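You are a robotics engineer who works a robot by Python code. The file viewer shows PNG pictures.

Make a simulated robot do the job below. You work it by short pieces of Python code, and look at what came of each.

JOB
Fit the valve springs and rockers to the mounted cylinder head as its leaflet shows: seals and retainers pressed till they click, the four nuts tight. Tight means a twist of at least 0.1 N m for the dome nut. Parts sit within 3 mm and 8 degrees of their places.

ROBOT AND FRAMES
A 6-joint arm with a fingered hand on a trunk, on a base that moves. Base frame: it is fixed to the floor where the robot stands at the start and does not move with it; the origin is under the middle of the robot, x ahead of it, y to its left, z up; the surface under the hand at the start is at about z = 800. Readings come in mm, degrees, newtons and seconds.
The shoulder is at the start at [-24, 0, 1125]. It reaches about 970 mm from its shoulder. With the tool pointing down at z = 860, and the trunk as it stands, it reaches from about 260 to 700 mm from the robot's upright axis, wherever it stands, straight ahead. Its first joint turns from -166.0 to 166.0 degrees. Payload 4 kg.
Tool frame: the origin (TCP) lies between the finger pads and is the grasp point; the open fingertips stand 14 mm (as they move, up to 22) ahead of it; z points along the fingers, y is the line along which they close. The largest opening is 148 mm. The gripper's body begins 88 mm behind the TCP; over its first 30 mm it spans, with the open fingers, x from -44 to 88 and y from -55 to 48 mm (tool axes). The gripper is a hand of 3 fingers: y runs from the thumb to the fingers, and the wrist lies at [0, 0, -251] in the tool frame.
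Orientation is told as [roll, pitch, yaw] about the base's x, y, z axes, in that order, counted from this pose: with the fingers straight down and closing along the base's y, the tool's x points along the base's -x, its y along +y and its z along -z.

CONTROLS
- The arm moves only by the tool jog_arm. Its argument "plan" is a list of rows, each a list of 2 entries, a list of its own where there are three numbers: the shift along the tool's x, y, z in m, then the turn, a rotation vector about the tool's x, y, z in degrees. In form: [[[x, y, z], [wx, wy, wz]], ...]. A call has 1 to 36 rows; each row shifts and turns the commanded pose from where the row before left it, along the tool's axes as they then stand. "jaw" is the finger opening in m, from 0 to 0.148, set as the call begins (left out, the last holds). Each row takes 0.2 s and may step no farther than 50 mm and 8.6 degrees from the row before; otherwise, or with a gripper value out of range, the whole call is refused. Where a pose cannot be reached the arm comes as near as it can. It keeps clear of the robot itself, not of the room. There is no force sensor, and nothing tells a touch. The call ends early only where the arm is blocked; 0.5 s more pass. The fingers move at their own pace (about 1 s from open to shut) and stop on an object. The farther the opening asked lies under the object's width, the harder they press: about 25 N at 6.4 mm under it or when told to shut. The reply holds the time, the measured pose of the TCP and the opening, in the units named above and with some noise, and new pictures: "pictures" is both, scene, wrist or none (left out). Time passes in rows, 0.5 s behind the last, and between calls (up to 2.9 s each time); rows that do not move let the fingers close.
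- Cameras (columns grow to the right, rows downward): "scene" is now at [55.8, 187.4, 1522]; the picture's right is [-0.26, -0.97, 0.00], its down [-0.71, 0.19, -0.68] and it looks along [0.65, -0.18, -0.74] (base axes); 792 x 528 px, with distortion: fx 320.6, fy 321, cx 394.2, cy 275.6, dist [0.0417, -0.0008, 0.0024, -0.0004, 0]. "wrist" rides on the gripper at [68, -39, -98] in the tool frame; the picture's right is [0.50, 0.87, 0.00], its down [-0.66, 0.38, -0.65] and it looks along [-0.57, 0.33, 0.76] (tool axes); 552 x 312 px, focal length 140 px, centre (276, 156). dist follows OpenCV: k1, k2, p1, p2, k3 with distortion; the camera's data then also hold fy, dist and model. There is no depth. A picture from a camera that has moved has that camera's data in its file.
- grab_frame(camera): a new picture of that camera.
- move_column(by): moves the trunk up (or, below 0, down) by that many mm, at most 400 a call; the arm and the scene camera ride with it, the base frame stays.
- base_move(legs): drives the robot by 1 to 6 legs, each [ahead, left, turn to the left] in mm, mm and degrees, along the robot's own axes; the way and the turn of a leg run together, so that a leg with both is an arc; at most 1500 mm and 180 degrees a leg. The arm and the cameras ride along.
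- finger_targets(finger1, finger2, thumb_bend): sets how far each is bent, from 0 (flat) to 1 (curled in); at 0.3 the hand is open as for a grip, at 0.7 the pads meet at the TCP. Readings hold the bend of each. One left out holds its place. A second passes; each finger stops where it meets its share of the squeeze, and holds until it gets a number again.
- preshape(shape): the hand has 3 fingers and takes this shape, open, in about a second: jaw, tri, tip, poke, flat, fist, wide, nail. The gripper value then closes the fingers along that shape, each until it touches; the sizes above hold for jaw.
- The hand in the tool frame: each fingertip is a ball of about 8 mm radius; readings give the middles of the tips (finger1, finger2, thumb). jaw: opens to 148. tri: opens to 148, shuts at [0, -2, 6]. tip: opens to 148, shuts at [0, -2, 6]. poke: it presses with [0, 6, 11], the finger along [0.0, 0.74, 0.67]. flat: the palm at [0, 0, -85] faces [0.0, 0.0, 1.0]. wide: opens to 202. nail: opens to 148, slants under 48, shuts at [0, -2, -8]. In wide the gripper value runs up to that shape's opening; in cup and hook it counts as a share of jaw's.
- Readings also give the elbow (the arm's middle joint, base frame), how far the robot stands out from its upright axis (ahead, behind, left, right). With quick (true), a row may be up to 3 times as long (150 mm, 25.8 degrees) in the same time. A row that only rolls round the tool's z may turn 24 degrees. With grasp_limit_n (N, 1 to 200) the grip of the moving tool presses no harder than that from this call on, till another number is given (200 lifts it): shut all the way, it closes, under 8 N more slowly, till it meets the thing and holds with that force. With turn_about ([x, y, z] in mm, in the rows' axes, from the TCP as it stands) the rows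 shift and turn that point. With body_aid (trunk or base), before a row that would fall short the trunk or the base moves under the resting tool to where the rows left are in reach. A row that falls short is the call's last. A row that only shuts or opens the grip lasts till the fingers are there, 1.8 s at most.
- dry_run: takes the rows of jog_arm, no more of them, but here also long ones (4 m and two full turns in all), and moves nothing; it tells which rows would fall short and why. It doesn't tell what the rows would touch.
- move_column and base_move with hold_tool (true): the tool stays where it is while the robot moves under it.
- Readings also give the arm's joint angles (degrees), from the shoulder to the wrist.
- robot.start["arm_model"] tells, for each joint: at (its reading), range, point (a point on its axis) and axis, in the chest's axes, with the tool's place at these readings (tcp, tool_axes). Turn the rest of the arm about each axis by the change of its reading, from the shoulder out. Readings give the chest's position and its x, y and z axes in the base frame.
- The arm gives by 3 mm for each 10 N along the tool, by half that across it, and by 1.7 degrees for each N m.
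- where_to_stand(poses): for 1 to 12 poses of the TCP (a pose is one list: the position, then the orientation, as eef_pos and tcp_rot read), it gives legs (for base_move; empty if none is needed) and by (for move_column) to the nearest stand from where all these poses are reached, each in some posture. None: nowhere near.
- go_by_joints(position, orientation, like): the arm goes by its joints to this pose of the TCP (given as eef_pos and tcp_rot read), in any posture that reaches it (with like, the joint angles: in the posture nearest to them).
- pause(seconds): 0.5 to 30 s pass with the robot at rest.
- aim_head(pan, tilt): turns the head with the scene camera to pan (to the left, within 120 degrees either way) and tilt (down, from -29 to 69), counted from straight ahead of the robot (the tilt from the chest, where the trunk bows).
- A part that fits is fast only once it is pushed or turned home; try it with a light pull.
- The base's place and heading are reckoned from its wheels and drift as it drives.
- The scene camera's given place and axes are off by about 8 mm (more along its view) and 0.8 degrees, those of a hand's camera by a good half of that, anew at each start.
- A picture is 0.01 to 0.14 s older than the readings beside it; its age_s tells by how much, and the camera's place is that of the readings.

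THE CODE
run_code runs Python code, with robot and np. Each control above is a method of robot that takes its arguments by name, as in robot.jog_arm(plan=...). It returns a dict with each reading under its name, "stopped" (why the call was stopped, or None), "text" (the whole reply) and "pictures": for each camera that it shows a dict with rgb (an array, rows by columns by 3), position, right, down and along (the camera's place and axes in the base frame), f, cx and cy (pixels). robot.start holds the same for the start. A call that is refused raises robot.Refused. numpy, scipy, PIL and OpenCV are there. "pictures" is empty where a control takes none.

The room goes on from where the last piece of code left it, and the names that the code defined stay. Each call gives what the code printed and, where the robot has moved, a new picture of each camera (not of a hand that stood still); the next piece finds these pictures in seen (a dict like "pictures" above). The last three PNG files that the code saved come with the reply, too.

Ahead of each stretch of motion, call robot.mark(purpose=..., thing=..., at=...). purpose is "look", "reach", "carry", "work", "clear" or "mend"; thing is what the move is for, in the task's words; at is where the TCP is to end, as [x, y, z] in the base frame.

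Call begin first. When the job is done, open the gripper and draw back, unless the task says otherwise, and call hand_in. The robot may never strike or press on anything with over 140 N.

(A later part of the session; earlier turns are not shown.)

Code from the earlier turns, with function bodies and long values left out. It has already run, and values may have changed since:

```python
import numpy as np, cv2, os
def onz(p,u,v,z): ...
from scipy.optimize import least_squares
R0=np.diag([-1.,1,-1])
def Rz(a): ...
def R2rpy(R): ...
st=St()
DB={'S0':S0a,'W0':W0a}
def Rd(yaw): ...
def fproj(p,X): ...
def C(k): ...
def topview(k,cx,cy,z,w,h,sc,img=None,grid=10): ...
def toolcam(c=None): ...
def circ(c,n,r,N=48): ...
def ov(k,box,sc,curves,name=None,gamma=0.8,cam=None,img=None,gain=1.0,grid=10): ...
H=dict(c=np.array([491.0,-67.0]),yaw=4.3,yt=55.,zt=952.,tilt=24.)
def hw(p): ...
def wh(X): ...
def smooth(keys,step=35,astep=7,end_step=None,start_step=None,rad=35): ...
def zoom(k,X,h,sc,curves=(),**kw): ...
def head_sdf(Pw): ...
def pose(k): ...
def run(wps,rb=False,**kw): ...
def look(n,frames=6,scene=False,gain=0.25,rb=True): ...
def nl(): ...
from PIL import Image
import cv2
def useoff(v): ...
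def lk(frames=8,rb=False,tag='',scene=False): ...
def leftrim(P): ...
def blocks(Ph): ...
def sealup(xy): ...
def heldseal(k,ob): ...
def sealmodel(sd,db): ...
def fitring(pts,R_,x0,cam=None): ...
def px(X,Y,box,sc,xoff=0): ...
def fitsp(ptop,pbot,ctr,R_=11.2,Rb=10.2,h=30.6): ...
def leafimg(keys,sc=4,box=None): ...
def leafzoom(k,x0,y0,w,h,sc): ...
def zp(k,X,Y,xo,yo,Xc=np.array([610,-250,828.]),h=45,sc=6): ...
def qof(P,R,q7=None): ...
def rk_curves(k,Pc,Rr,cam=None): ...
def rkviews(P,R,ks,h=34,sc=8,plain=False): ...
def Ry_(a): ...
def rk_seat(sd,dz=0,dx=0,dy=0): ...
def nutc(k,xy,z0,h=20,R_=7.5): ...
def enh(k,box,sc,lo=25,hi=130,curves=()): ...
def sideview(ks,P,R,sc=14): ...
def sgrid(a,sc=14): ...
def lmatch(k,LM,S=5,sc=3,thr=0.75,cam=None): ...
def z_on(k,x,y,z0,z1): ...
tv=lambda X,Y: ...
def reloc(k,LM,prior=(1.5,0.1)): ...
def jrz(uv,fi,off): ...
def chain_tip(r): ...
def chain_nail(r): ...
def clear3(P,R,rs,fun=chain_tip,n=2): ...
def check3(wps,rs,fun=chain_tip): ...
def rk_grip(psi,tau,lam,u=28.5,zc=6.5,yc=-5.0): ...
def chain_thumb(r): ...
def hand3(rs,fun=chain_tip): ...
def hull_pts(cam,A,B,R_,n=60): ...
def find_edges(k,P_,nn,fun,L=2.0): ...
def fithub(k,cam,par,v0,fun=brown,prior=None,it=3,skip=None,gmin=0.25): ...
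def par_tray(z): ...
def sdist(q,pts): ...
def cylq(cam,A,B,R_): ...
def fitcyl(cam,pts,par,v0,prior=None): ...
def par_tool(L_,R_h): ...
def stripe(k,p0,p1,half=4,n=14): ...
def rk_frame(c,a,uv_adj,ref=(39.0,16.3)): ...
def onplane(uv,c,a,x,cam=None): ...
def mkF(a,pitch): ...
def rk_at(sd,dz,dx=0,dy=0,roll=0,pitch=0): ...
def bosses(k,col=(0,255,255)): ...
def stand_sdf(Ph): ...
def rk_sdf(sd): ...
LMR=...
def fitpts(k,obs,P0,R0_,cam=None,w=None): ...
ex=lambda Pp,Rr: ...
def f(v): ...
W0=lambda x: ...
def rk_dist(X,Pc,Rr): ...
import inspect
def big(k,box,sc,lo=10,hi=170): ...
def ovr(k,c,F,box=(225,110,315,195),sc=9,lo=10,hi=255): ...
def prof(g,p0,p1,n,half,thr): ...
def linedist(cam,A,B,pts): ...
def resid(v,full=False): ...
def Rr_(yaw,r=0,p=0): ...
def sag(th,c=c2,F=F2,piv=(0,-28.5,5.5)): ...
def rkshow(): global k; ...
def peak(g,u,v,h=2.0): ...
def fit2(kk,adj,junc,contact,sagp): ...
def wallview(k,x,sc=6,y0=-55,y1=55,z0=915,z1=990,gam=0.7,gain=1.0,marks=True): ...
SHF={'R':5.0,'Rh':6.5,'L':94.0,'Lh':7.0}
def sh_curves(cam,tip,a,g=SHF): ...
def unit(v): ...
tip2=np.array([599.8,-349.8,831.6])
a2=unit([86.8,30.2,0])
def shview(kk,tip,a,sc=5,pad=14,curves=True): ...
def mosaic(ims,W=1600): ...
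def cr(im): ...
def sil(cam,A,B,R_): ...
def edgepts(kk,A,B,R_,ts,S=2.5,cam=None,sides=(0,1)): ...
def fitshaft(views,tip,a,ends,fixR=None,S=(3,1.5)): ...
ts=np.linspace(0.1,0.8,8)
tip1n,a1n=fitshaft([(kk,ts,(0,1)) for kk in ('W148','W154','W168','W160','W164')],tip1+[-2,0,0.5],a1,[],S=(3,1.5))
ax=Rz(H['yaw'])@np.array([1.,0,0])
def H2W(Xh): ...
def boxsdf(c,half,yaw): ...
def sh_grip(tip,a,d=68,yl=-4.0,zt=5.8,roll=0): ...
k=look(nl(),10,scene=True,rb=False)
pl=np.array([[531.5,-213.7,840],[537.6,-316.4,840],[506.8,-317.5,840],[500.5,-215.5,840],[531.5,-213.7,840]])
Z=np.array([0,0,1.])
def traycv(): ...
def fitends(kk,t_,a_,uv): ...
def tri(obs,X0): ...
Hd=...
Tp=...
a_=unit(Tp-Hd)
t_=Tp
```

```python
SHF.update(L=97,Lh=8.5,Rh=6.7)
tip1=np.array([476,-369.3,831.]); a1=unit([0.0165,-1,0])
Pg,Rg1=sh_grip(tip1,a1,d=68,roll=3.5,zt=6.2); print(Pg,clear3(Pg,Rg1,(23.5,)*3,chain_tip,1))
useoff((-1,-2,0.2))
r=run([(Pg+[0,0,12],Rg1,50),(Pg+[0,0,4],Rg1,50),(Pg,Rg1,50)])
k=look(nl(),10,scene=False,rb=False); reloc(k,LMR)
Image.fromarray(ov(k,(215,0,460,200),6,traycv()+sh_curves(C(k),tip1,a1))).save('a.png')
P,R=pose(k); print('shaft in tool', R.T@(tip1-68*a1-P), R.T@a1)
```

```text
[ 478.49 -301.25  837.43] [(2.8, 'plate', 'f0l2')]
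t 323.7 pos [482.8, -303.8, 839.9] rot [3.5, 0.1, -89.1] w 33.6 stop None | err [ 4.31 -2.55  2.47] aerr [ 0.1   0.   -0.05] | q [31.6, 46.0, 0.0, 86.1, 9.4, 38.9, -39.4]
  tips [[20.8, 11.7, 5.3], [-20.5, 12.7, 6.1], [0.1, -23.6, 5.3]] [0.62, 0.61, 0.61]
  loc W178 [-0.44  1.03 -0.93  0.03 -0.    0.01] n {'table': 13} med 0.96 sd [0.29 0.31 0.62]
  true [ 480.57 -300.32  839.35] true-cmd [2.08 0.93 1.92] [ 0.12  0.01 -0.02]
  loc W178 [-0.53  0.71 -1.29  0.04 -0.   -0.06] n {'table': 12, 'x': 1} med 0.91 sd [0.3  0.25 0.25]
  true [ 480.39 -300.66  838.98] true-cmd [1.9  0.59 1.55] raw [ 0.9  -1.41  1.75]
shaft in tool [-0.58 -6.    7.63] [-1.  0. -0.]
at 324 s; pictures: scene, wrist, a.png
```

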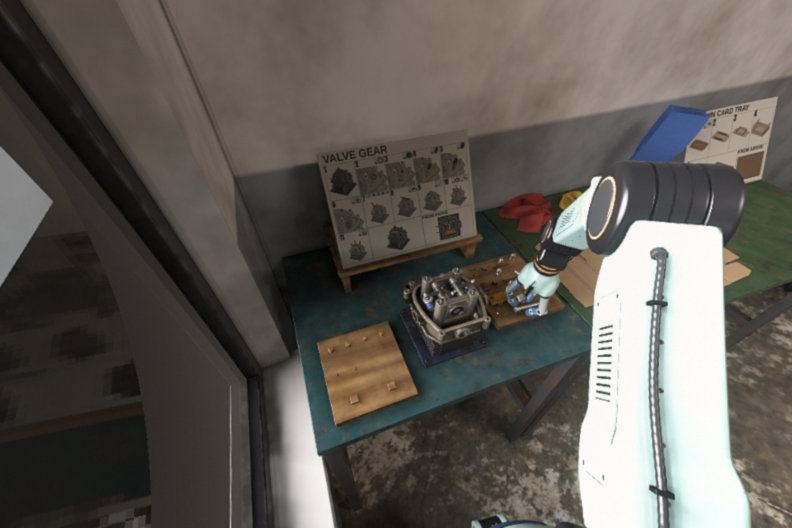

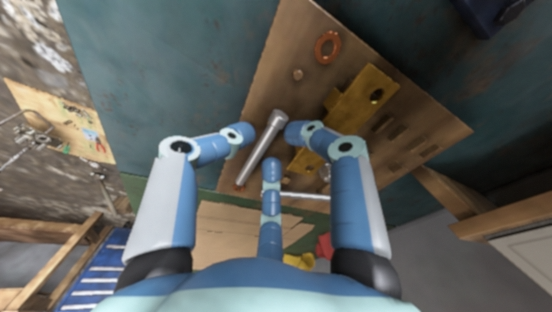

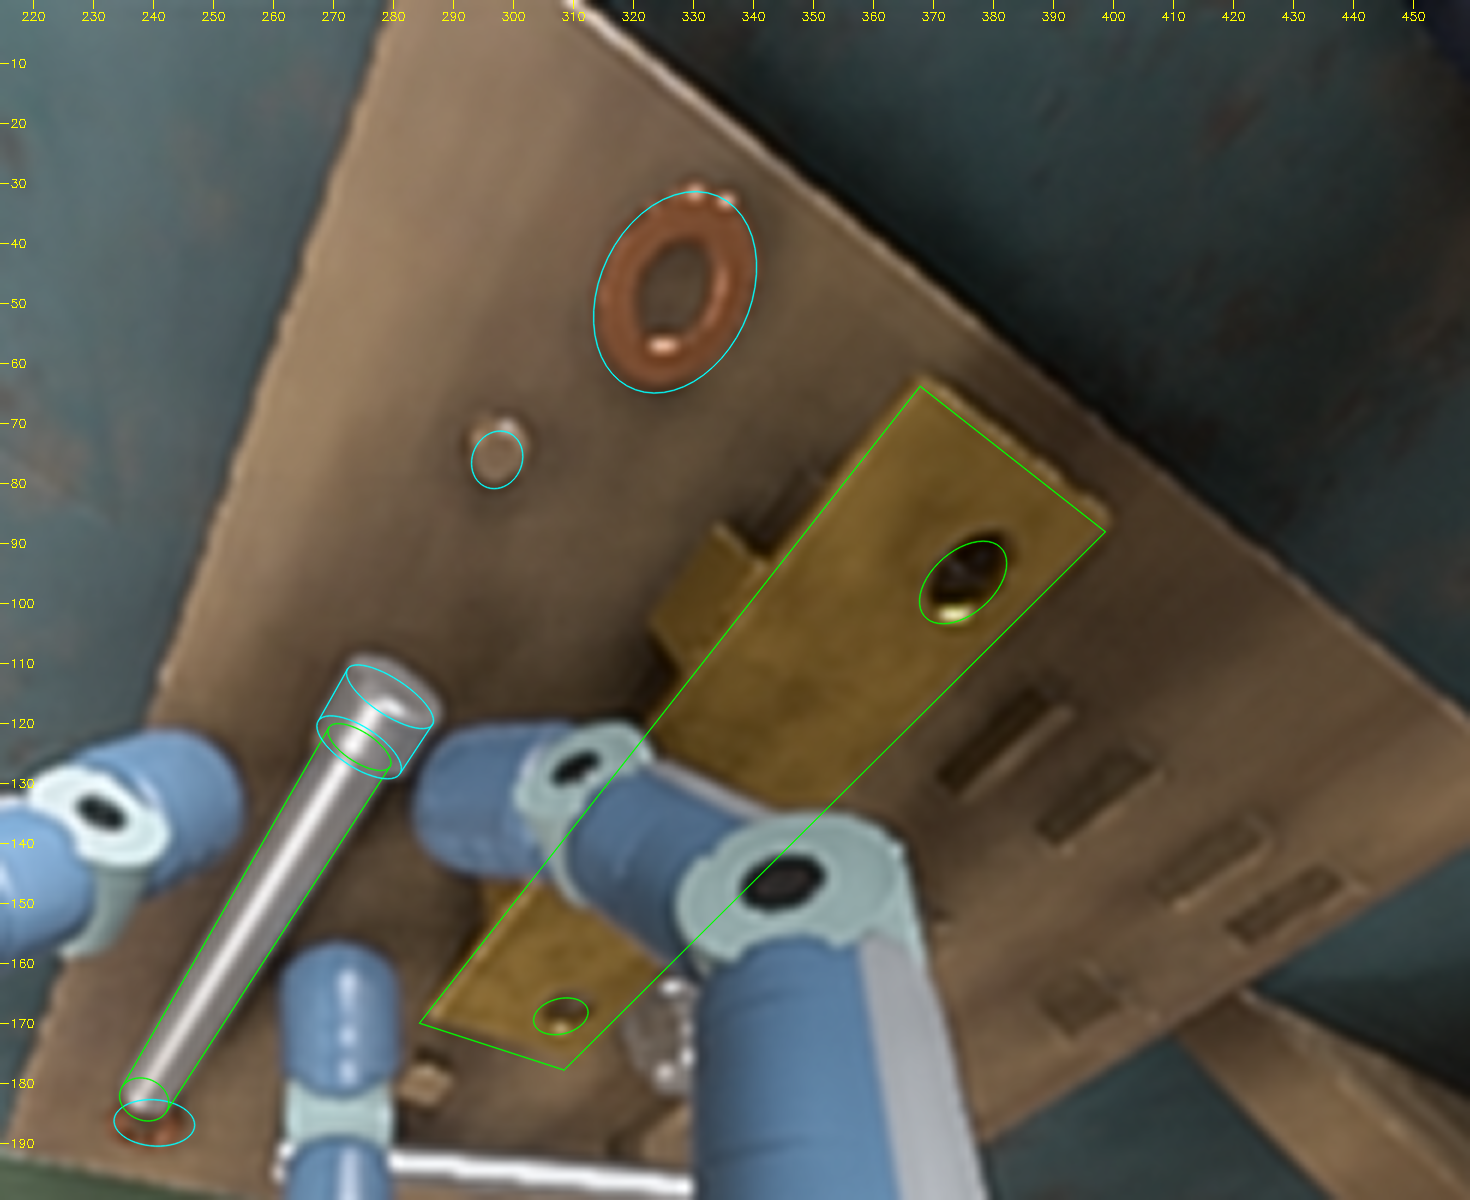

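```python
useoff((0.6,-1.4,1.75))
r=run([(Pg,Rg1,50)])
k=look(nl(),6,scene=False,rb=False); reloc(k,LMR); P,R=pose(k); print('shaft in tool', R.T@(tip1-68*a1-P))
r=run([(Pg,Rg1,50)],hold=2,jaw=0.0,grasp_limit_n=6)
k=look(nl(),8,scene=False,rb=False); reloc(k,LMR); P,R=pose(k); print('shaft in tool', R.T@(tip1-68*a1-P))
Image.fromarray(np.hstack([ov(k,(215,95,315,200),8,sh_curves(C(k),tip1,a1)),ov(k,(215,95,315,200),8,[])])).save('a.png')
```

```text
t 324.0 pos [481.4, -301.9, 837.3] rot [3.3, 0.1, -89.0] w 33.6 stop None | err [ 2.91 -0.65 -0.13] aerr [0.1  0.2  0.05] | q [31.8, 46.0, 0.0, 86.2, 9.4, 38.8, -39.6]
  tips [[20.8, 11.7, 5.3], [-20.5, 12.7, 6.1], [0.1, -23.6, 5.3]] [0.62, 0.61, 0.61]
  loc W179 [ 0.25  1.2  -0.29  0.02 -0.   -0.01] n {'table': 11} med 1.36 sd [0.31 0.34 0.74]
  true [ 479.64 -300.87  837.74] true-cmd [1.15 0.38 0.31] [ 0.17  0.14 -0.04]
  loc W179 [ 0.42  1.23  0.11  0.02 -0.   -0.06] n {'table': 11, 'x': 1} med 1.25 sd [0.3  0.24 0.24]
  true [ 479.75 -300.86  838.14] true-cmd [1.26 0.39 0.7 ] raw [ 1.86 -1.01  2.45]
shaft in tool [-0.4  -5.29  6.84]
t 325.7 pos [481.5, -301.9, 837.2] rot [3.3, 0.1, -89.0] w 12.5 stop None | err [ 3.01 -0.65 -0.23] aerr [0.1  0.2  0.05] | q [31.8, 46.0, 0.0, 86.2, 9.4, 38.7, -39.6]
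  tips [[5.8, 4.7, 5.1], [-7.6, 5.2, 3.9], [0.0, -16.3, 6.1]] [0.7, 0.7, 0.65]
  loc W180 [-0.18  0.99 -0.66  0.02  0.    0.  ] n {'table': 13} med 1.08 sd [0.29 0.34 0.72]
  true [ 479.31 -301.07  837.27] true-cmd [ 0.82  0.18 -0.17] [ 0.18  0.14 -0.03]
  loc W180 [-0.16  0.91 -0.66  0.03 -0.   -0.03] n {'table': 13, 'x': 1} med 1.02 sd [0.29 0.24 0.23]
  true [ 479.29 -301.16  837.25] true-cmd [ 0.8   0.09 -0.18] raw [ 1.4  -1.31  1.57]
shaft in tool [-0.1  -4.78  5.98]
at 326 s; pictures: scene, wrist, a.png
```

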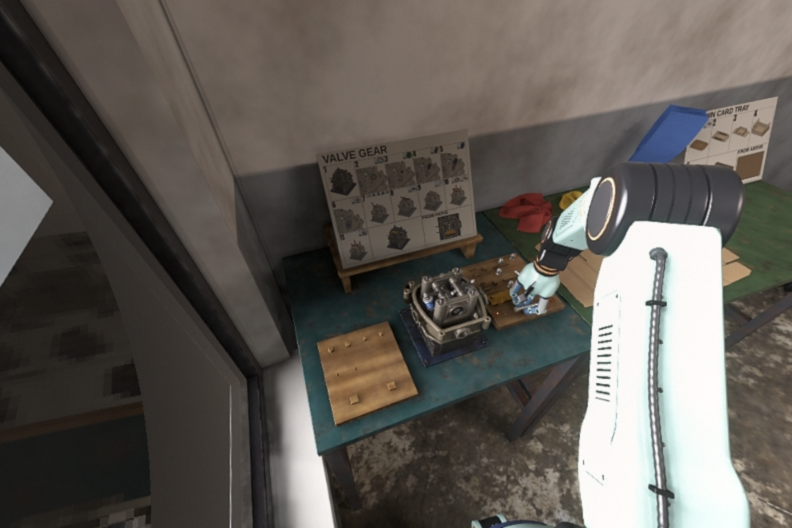

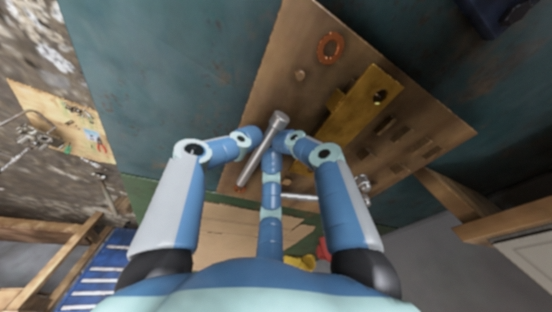

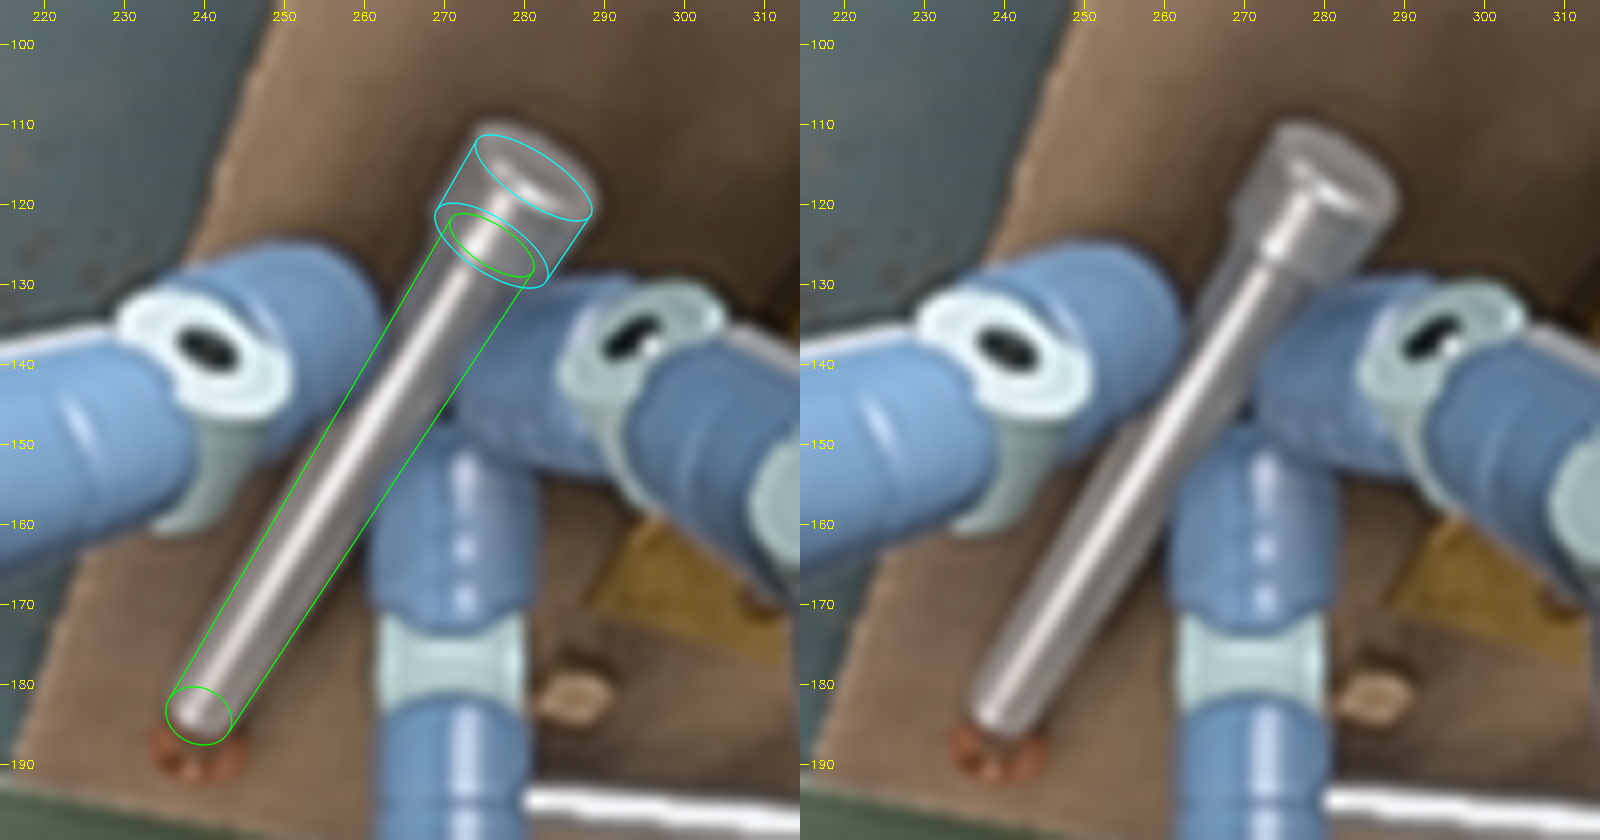

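```python
r=run([(Pg,Rg1,50)],hold=1,jaw=0.0,grasp_limit_n=22)
robot.mark(purpose="carry", thing="shaft", at=[float(x) for x in sh_grip(hw([-24,22.8,956]),ax)[0]])
r=run([(Pg+[0,0,4],Rg1,50),(Pg+[-1,0,12],Rg1,50),(Pg+[-3,0,25],Rg1,50)])
k=look(nl(),8,scene=True,rb=False); reloc(k,LMR); P,R=pose(k)
P0_,R0_=pose('W180'); cS=R0_.T@(tip1-P0_); aS=R0_.T@a1; print(cS,aS)
Image.fromarray(np.hstack([ov(k,(215,95,315,200),8,sh_curves(C(k),P+R@cS,R@aS)),ov(k,(215,95,315,200),8,[])])).save('a.png')
```

```text
t 326.4 pos [481.5, -301.9, 837.2] rot [3.5, 0.2, -89.1] w 11.0 stop None | err [ 3.01 -0.65 -0.23] aerr [ 0.2   0.   -0.05] | q [31.8, 46.0, 0.0, 86.2, 9.5, 38.7, -39.6]
  tips [[5.5, 5.1, 4.2], [-4.9, 4.4, 3.4], [-0.1, -15.1, 5.6]] [0.71, 0.71, 0.66]
t 327.5 pos [478.0, -304.4, 863.4] rot [3.5, 0.2, -89.1] w 10.9 stop None | err [ 2.51 -3.15  0.97] aerr [ 0.2   0.   -0.05] | q [32.2, 43.2, 0.0, 87.0, 9.2, 40.8, -39.5]
  tips [[5.5, 5.1, 4.2], [-4.9, 4.4, 3.4], [-0.1, -15.1, 5.6]] [0.71, 0.71, 0.66]
  loc W181 [-0.51  0.86  0.07  0.01  0.01  0.01] n {'table': 20} med 1.15 sd [0.33 0.4  0.67]
  true [ 476.57 -302.63  862.46] true-cmd [ 1.08 -1.39  0.03] [0.14 0.11 0.01]
  loc W181 [-0.46  0.76  0.12  0.02  0.01 -0.02] n {'table': 20, 'x': 2} med 1.18 sd [0.34 0.29 0.27]
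  true [ 476.59 -302.74  862.5 ] true-cmd [ 1.1  -1.49  0.07] raw [ 1.7  -2.89  1.82]
[-68.1   -4.68   5.77] [-1.  0. -0.]
at 327 s; pictures: scene, wrist, a.png
```

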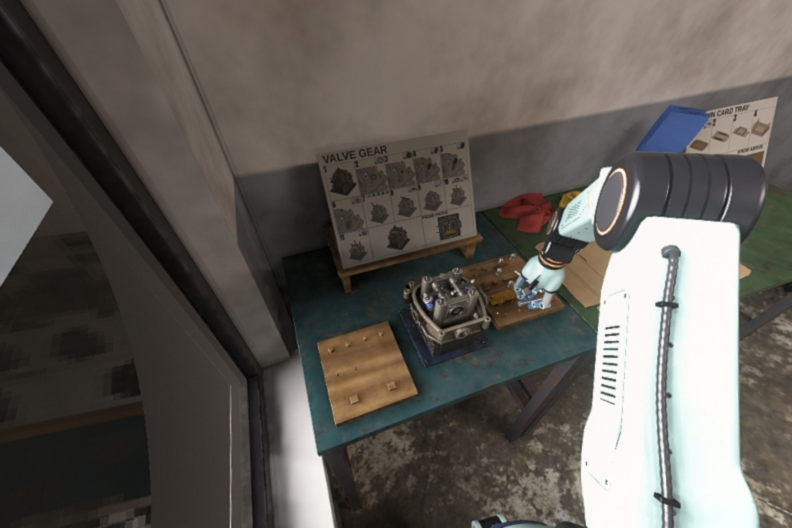

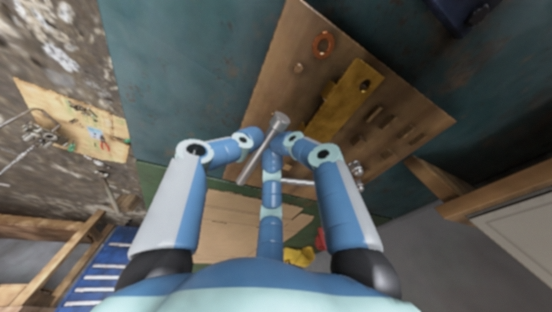

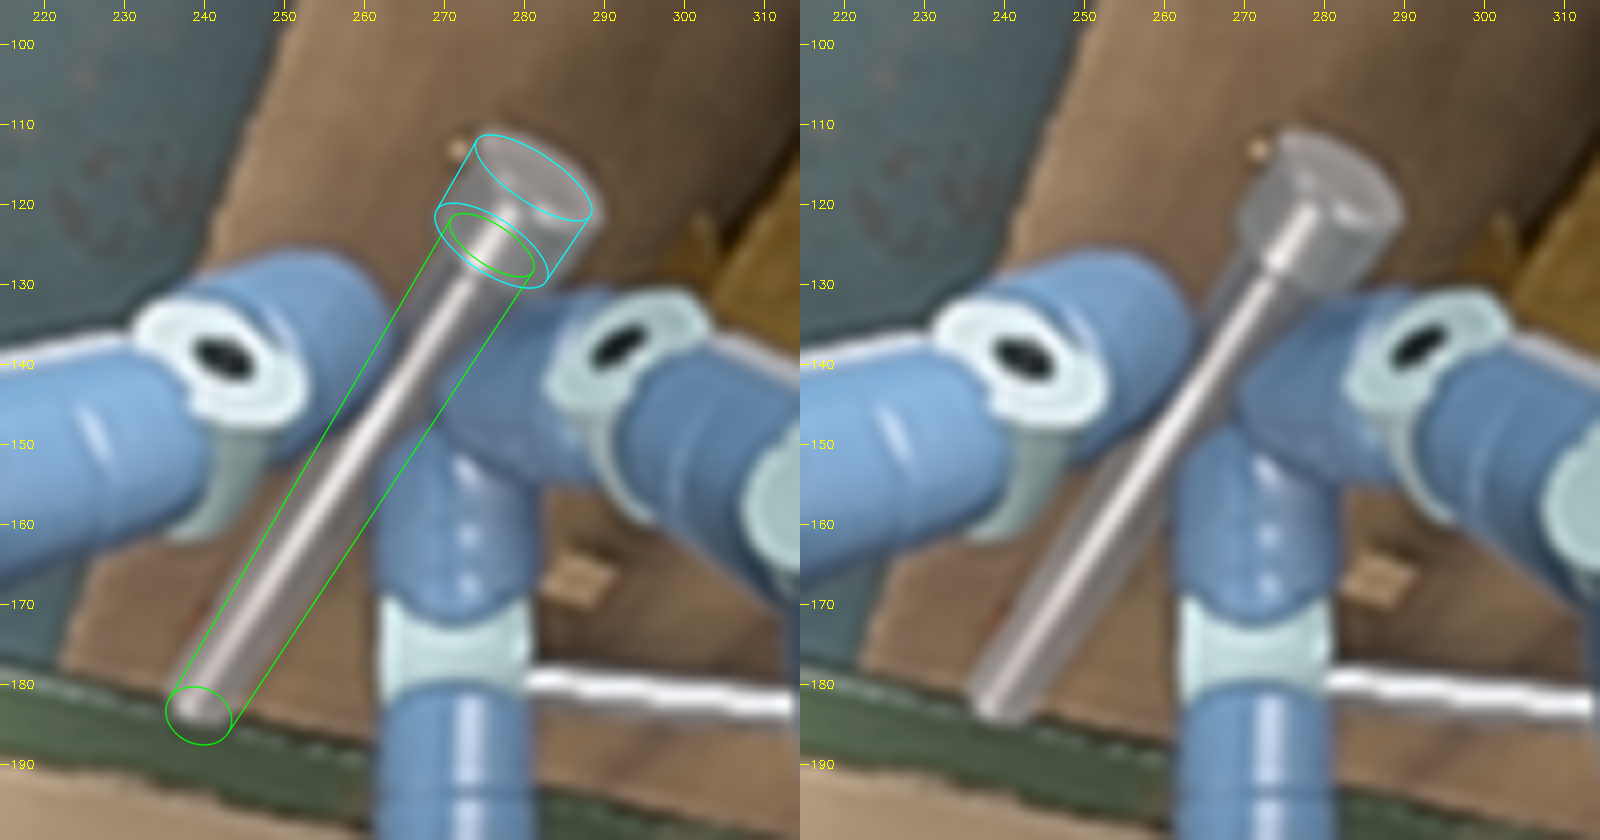

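```python
cam=toolcam()
def fit_inhand(tipuv,headuv,c0,a0,verbose=True):
    def f(v,full=False):
        a=unit(a0+[0,v[3]/68,v[4]/68]); g=c0-68*a0+v[:3]; t=g+68*a; h=t-SHF['L']*a
        if full: return t,a
        return np.r_[(fproj(cam,t[None])[0]-tipuv)/0.3,(fproj(cam,h[None])[0]-headuv)/0.4,v[0]/1,v[1]/0.5,v[2]/0.7,v[3]/1.5,v[4]/4]
    o=least_squares(f,np.zeros(5)); t,a=f(o.x,True)
    if verbose: print(o.x.round(2),o.fun.round(1),t,a.round(3))
    return t,a
print(fproj(cam,np.array([cS,cS-97*aS])))
# in W180 the real tip lay 0.5 px above, the real head 0.9 px up-right of the model
u0=fproj(cam,np.array([cS,cS-97*aS]))
cS0,aS0=fit_inhand(u0[0]+[0.0,-0.4],u0[1]+[0.5,-0.7],cS,aS)
cS1,aS1=fit_inhand(u0[0]+[-0.1,-2.1],u0[1]+[1.1,0.4],cS0,aS0)
def sh_at(sd,xt,dy=0,dz=0,pitch=0,yaw=0):
    """hand pose with the shaft's tip at x_H=xt on the bore's axis"""
    Fw=Rz(H['yaw']+yaw)@Ry_(pitch)@R0
    e1=-aS1; e2=unit(np.cross([0,0,1.],e1)); Ft=np.c_[e1,e2,np.cross(e1,e2)]
    R=Fw@Ft.T; return (hw([xt,sd*H['by']+dy,H['bz']+dz])-R@cS1,R,50)
w=sh_at(-1,-56); print(w[0],R2rpy(w[1]))
useoff((1.5,-1,1.5))
keys=[(st.P.copy(),st.R.copy()),(np.array([452,-280,935.]),Rd(-72)),(np.array([385,-175,978.]),Rd(-22)),(sh_at(-1,-72,0,5)[0],w[1]),w[:2]]
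wps=smooth(keys,40,8,8,20,rad=45)
def shclear(wps,c,a):
    out=[]
    for i,w_ in enumerate(wps):
        X=w_[0]+np.array([c-d*a for d in np.linspace(0,97,14)])@w_[1].T; s=head_sdf(X); n_=min(s,key=lambda q:s[q].min()); out.append((round(s[n_].min()-5,1),n_,i))
    return sorted(out)[:4]
for w_ in wps: print(w_[0].round(1),np.round(R2rpy(w_[1]),1))
check3(wps,(8,8,15),chain_tip); print(shclear(wps,cS1,aS1))
```

```text
[[239.4  183.92]
 [281.33 116.64]]
[ 0.58 -0.01  0.13 -0.21 -0.04] [ 0.   0.  -0.1  0.1  0.6 -0.   0.2 -0.1 -0. ] [-67.52  -4.91   5.86] [-1. -0. -0.]
[-0.04  0.18 -0.09 -0.77  2.4 ] [ 0.   0.  -0.2 -0.1 -0.   0.4 -0.1 -0.5  0.6] [-67.52  -5.5    8.16] [-1.   -0.01  0.03]
[369.93 -97.21 962.04] [-0.02 -1.8   5.58]
[ 468.7 -294.3  885.2] [  2.4  -0.1 -83.7]
[ 457.4 -283.7  915.7] [  0.9  -0.1 -76.2]
[ 446.1 -269.5  934.6] [  0.    0.  -68.5]
[ 436.8 -256.   944.3] [  0.    0.  -60.7]
[ 426.5 -240.   951.4] [  0.   0. -53.]
[ 416.1 -223.7  958.1] [  0.    0.  -45.2]
[ 405.7 -207.4  964.7] [  0.    0.  -37.4]
[ 395.6 -190.7  970.1] [  0.    0.  -29.7]
[ 386.3 -173.5  973.3] [  0.   -0.  -21.9]
[ 376.4 -153.   973.9] [  0.1  -0.5 -14.1]
[ 367.5 -131.8  971.8] [ 0.1 -1.  -6.4]
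[ 358.9 -110.7  968.8] [ 0.  -1.5  1.2]
[360.6 -98.1 965. ] [-0.  -1.8  5.6]
[369.9 -97.2 962. ] [-0.  -1.8  5.6]
rows 14 min clear (36.1, 'rim', 'f1l2') at row 13
[(np.float64(5.5), 'wall', 13), (np.float64(14.9), 'wall', 12), (np.float64(15.5), 'tower', 11), (np.float64(22.8), 'tower', 10)]
at 327 s; pictures: none, as the robot has not moved
```

```python
robot.mark(purpose="carry", thing="shaft", at=[float(x) for x in sh_at(-1,-24)[0]])
r=run(wps)
def shshow(sd,box=(212,150,272,210),xw=-44):
    global k
    k=lk(12,tag='shaft',scene=True); P,R=pose(k); T_=P+R@cS1; A_=R@aS1
    print('tip in H',wh(T_),'axis',(Rz(-H['yaw'])@A_).round(3))
    n=Rz(H['yaw'])@np.array([1.,0,0]); cv=[(circ(hw([xw,s*H['by'],H['bz']]),n,5.1),(255,0,255)) for s in (-1,1)]
    Image.fromarray(np.hstack([ov(k,box,13,cv+sh_curves(C(k),T_,A_)),ov(k,box,13,[])])).save('a.png')
    ks='S'+k[1:]
    Image.fromarray(np.hstack([zoom(ks,T_-30*A_,32,12,cv+sh_curves(C(ks),T_,A_)),zoom(ks,T_-30*A_,32,12,[])])).save('c.png')
shshow(-1)
```

```text
t 330.7 pos [369.4, -99.3, 962.1] rot [-0.3, -1.7, 5.7] w 0.2 stop None | err [-0.53 -2.09  0.06] aerr [-0.28  0.07  0.12] | q [14.9, 12.2, 0.0, 123.8, 4.0, 35.1, -113.8]
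  tips [[5.6, 2.8, 7.0], [-6.2, 2.6, 7.2], [-0.8, -7.9, 7.7]] [0.7, 0.7, 0.7]
  loc W182 [ 1.44  0.56 -1.14  0.02 -0.03  0.02] n {'table': 81} med 0.33 sd [0.34 0.35 0.28]
  true [368.5  -99.07 961.07] true-cmd [-1.43 -1.85 -0.97] [-0.23  0.07  0.21]
  raw offset [ 0.07 -2.85  0.53] shaft
tip in H [-57.57 -24.31 954.94] axis [ 1.  0. -0.]
at 331 s; pictures: scene, wrist, a.png, c.png
```

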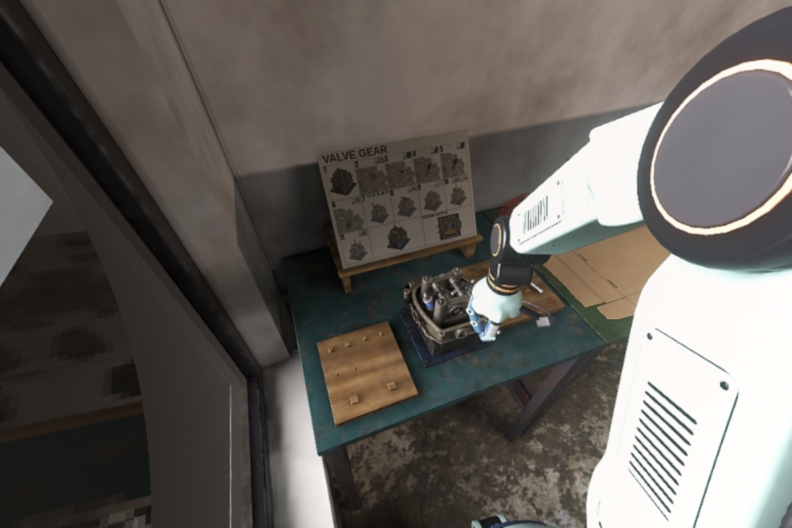

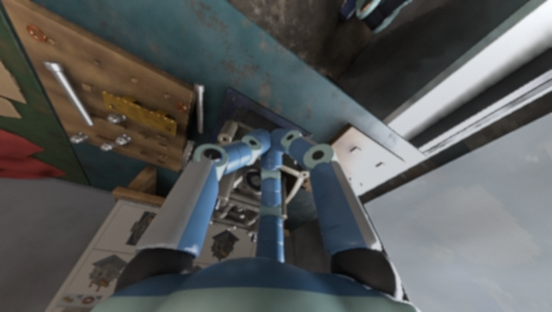

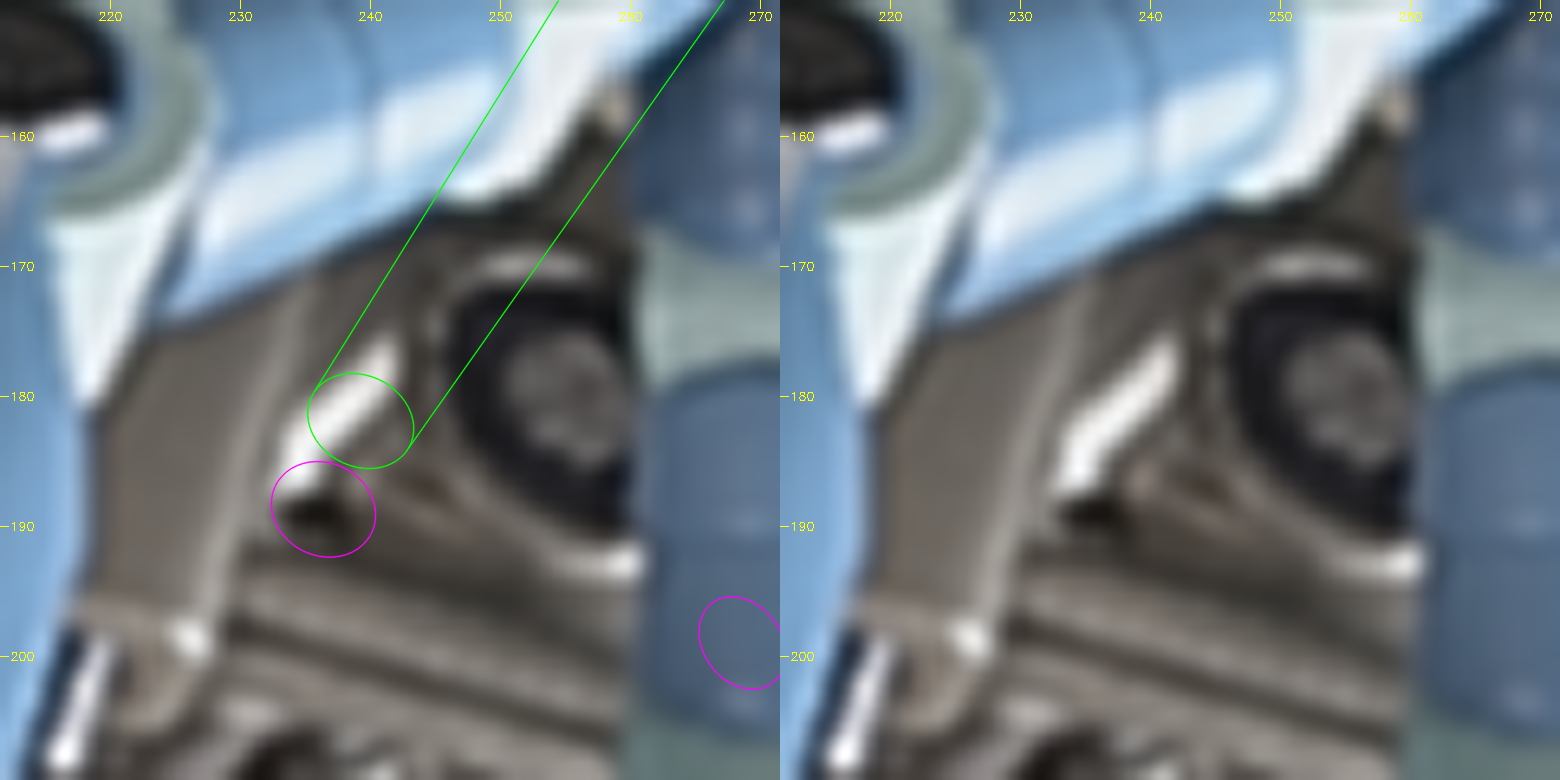

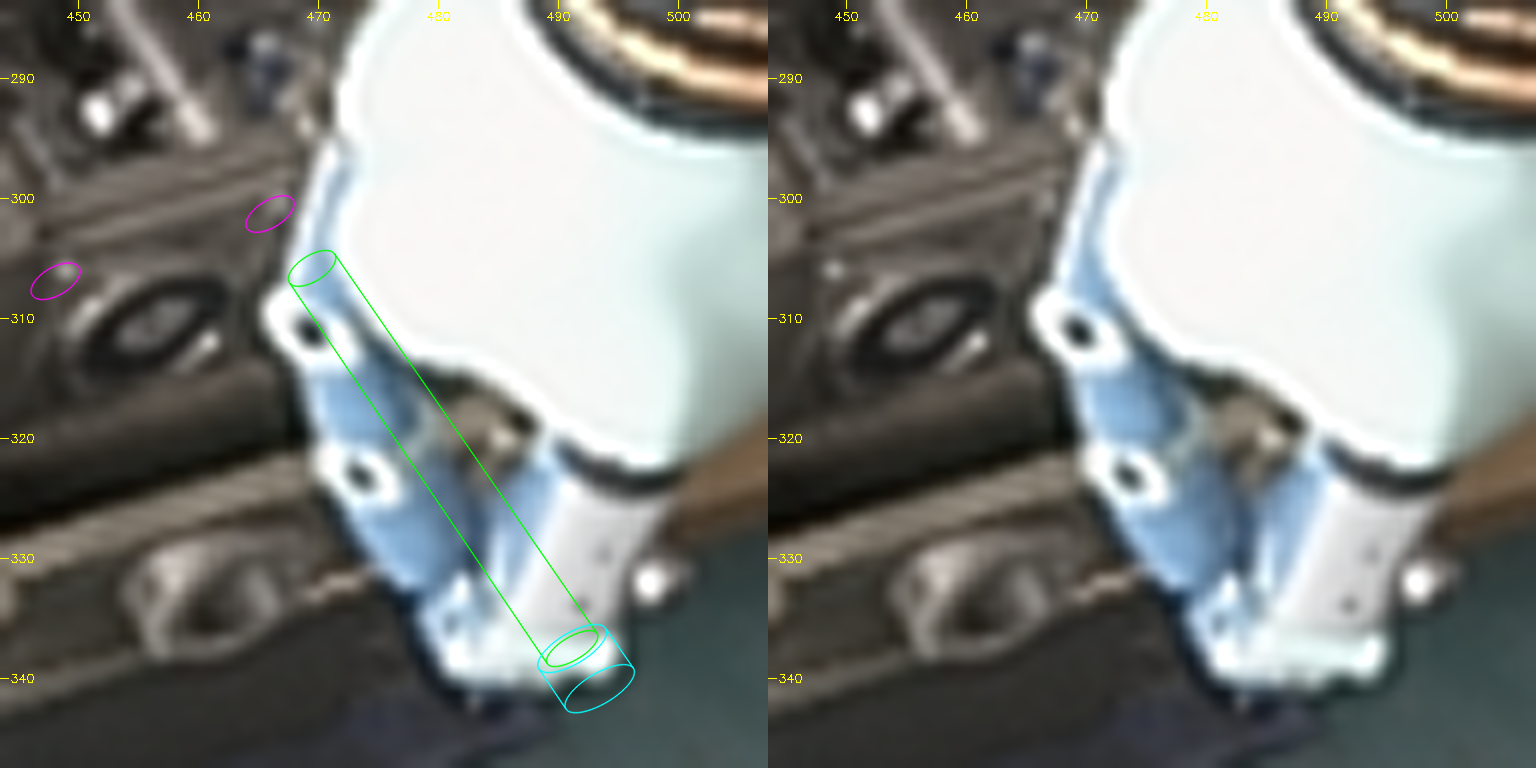

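```python
Image.fromarray(ov(k,(0,10,280,200),5,traycv()+sh_curves(C(k),tip2,a2),grid=20)).save('a.png')
Image.fromarray(ov(k,(170,70,240,150),12,[],gamma=0.6)).save('b.png')
Image.fromarray(cv2.resize(DB['S182']['rgb'][245:365,440:580],None,fx=8,fy=8,interpolation=cv2.INTER_CUBIC)).save('c.png')
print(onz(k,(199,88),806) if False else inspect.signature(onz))
```

```text
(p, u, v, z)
at 331 s; pictures: a.png, b.png, c.png
```

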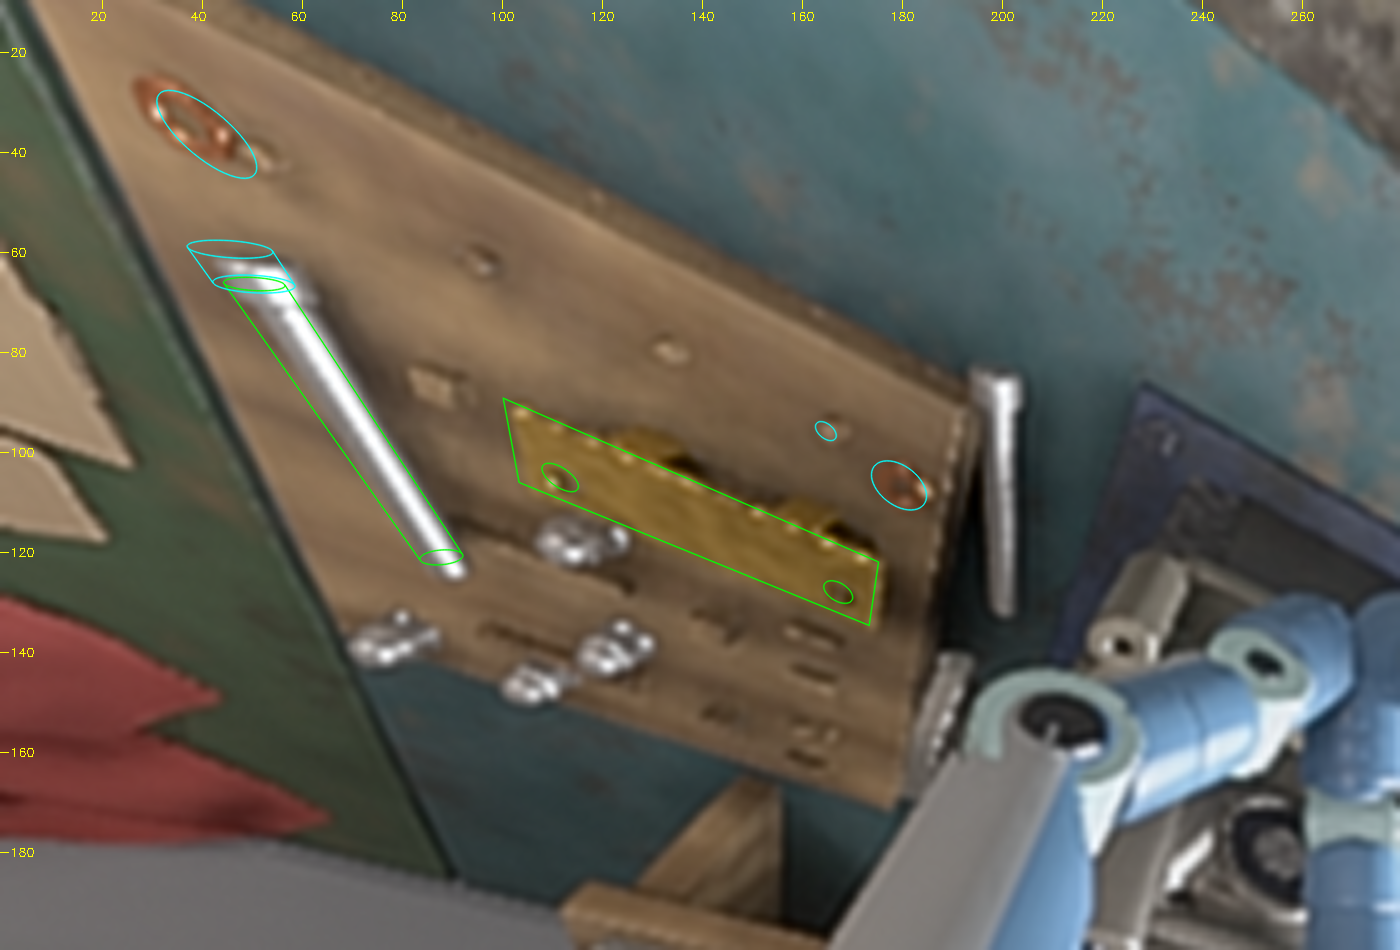

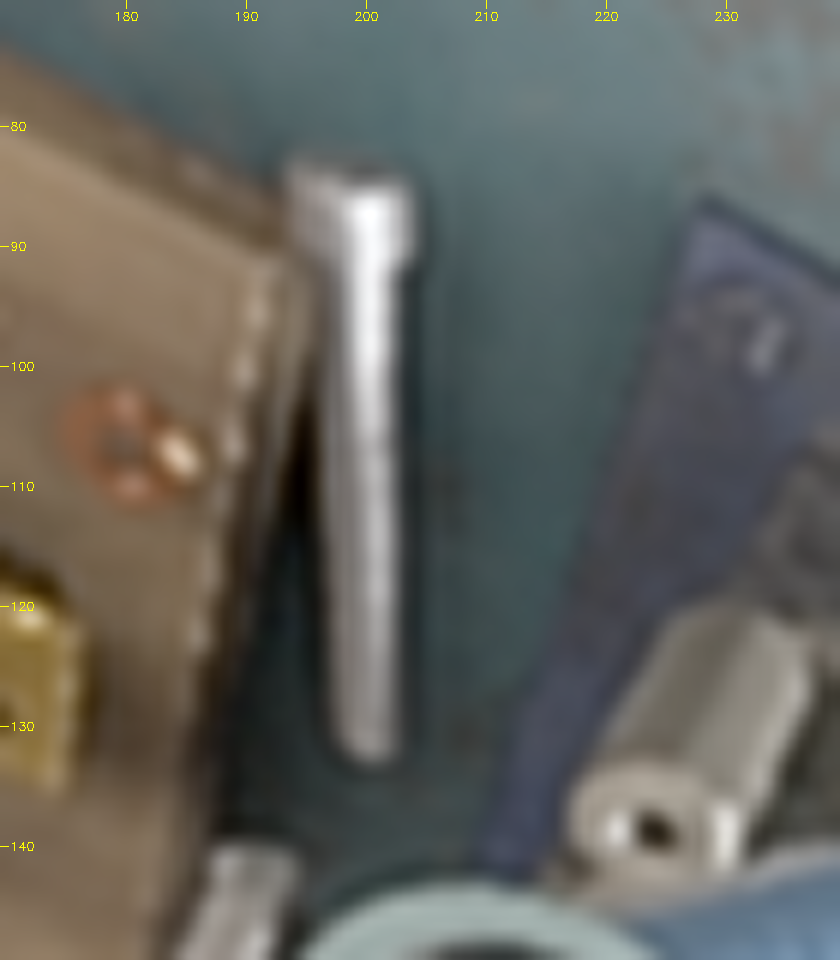

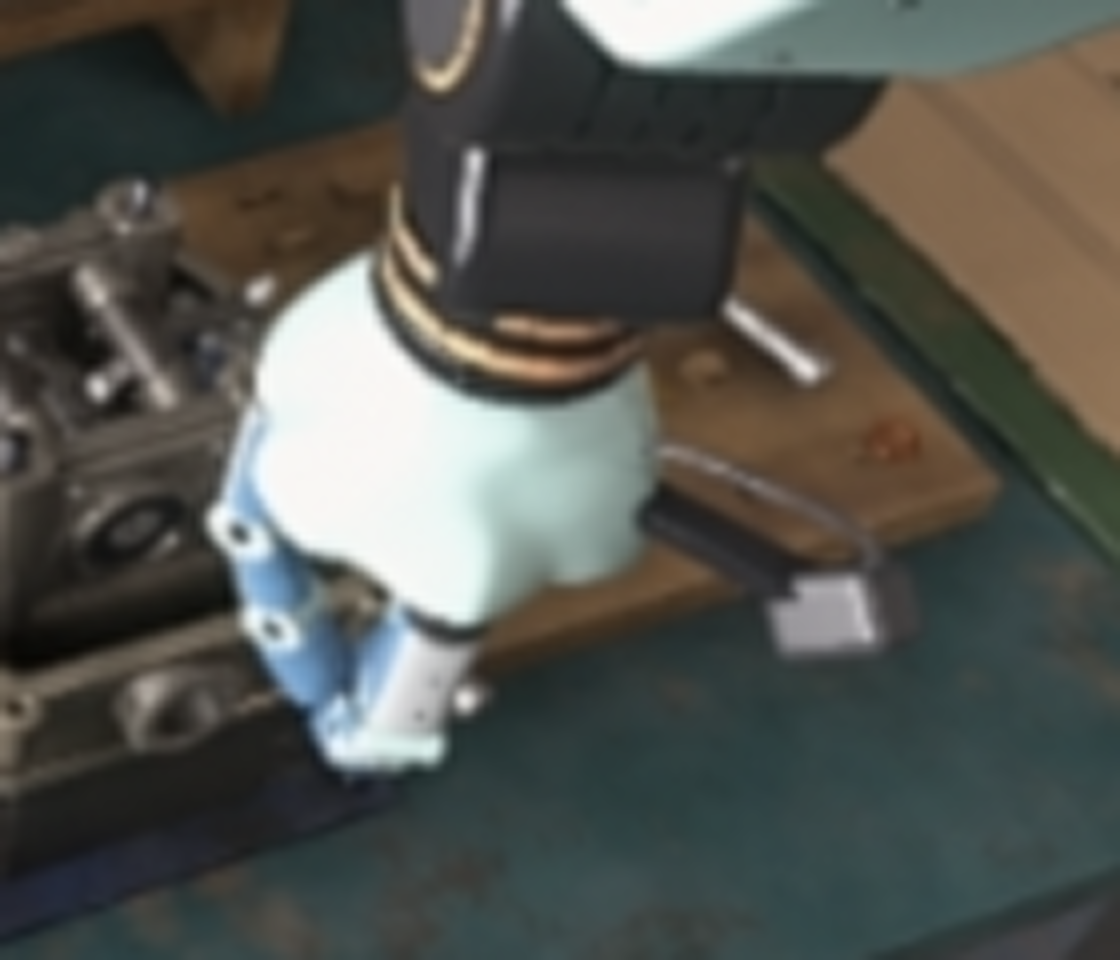

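```python
c=C(k)
Hd=onz(c,198.5,84.5,807.3); Tp=onz(c,200.3,131,805.6); print(Hd,Tp,np.linalg.norm(Tp-Hd), wh(Hd), wh(Tp))
print('tray corner',onz(c,192.5,91,821.2),onz(c,179,171,821.2),onz(c,2,0,821.2))
print('baseplate',onz(c,227.5,85.5,808),onz(c,208.5,141,808),onz(c,280,113,808))
Image.fromarray(np.hstack([topview(k,480,-170,806,220,220,4),topview('W177',480,-170,821,220,220,4)])).save('a.png')
# model slices
xs=np.arange(380,600,2.); ys=np.arange(-260,-60,2.); 
for z in (815,840,870,900,925,945):
    X=np.array([[x,y,z] for x in xs for y in ys]); s=head_sdf(X); 
    m=np.min([s[n_] for n_ in ('rim','flange','tower','wall')],0).reshape(len(xs),len(ys))
    print(z,[(int(x),int(ys[np.argmax(m[i]<=0)])) for i,x in enumerate(xs) if i%8==0 and (m[i]<=0).any()])
```

```text
[ 431.99 -207.48  807.3 ] [ 524.53 -180.19  805.6 ] 96.49326823928875 [ -71.24 -133.28  807.3 ] [  23.26 -113.87  805.6 ]
tray corner [ 440.35 -209.01  821.2 ] [ 665.96 -189.16  821.2 ] [ 463.76 -415.46  821.2 ]
baseplate [ 405.14 -167.25  808.  ] [ 538.26 -157.69  808.  ] [393.51 -67.7  808.  ]
815 [(412, -128), (428, -138), (444, -142), (460, -146), (476, -178), (492, -176), (508, -174), (524, -174), (540, -142), (556, -132)]
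840 [(412, -128), (428, -138), (444, -142), (460, -146), (476, -178), (492, -176), (508, -174), (524, -174), (540, -142), (556, -132)]
870 [(412, -128), (428, -138), (444, -142), (460, -146), (476, -178), (492, -176), (508, -174), (524, -174), (540, -142), (556, -132)]
900 [(412, -128), (428, -138), (444, -142), (460, -146), (476, -178), (492, -176), (508, -174), (524, -174), (540, -142), (556, -132)]
925 [(412, -128), (428, -138), (444, -142), (460, -146), (476, -146), (492, -148), (508, -148), (524, -146), (540, -142), (556, -132)]
945 [(460, -122), (524, -114), (540, -114)]
at 331 s; pictures: a.png
```

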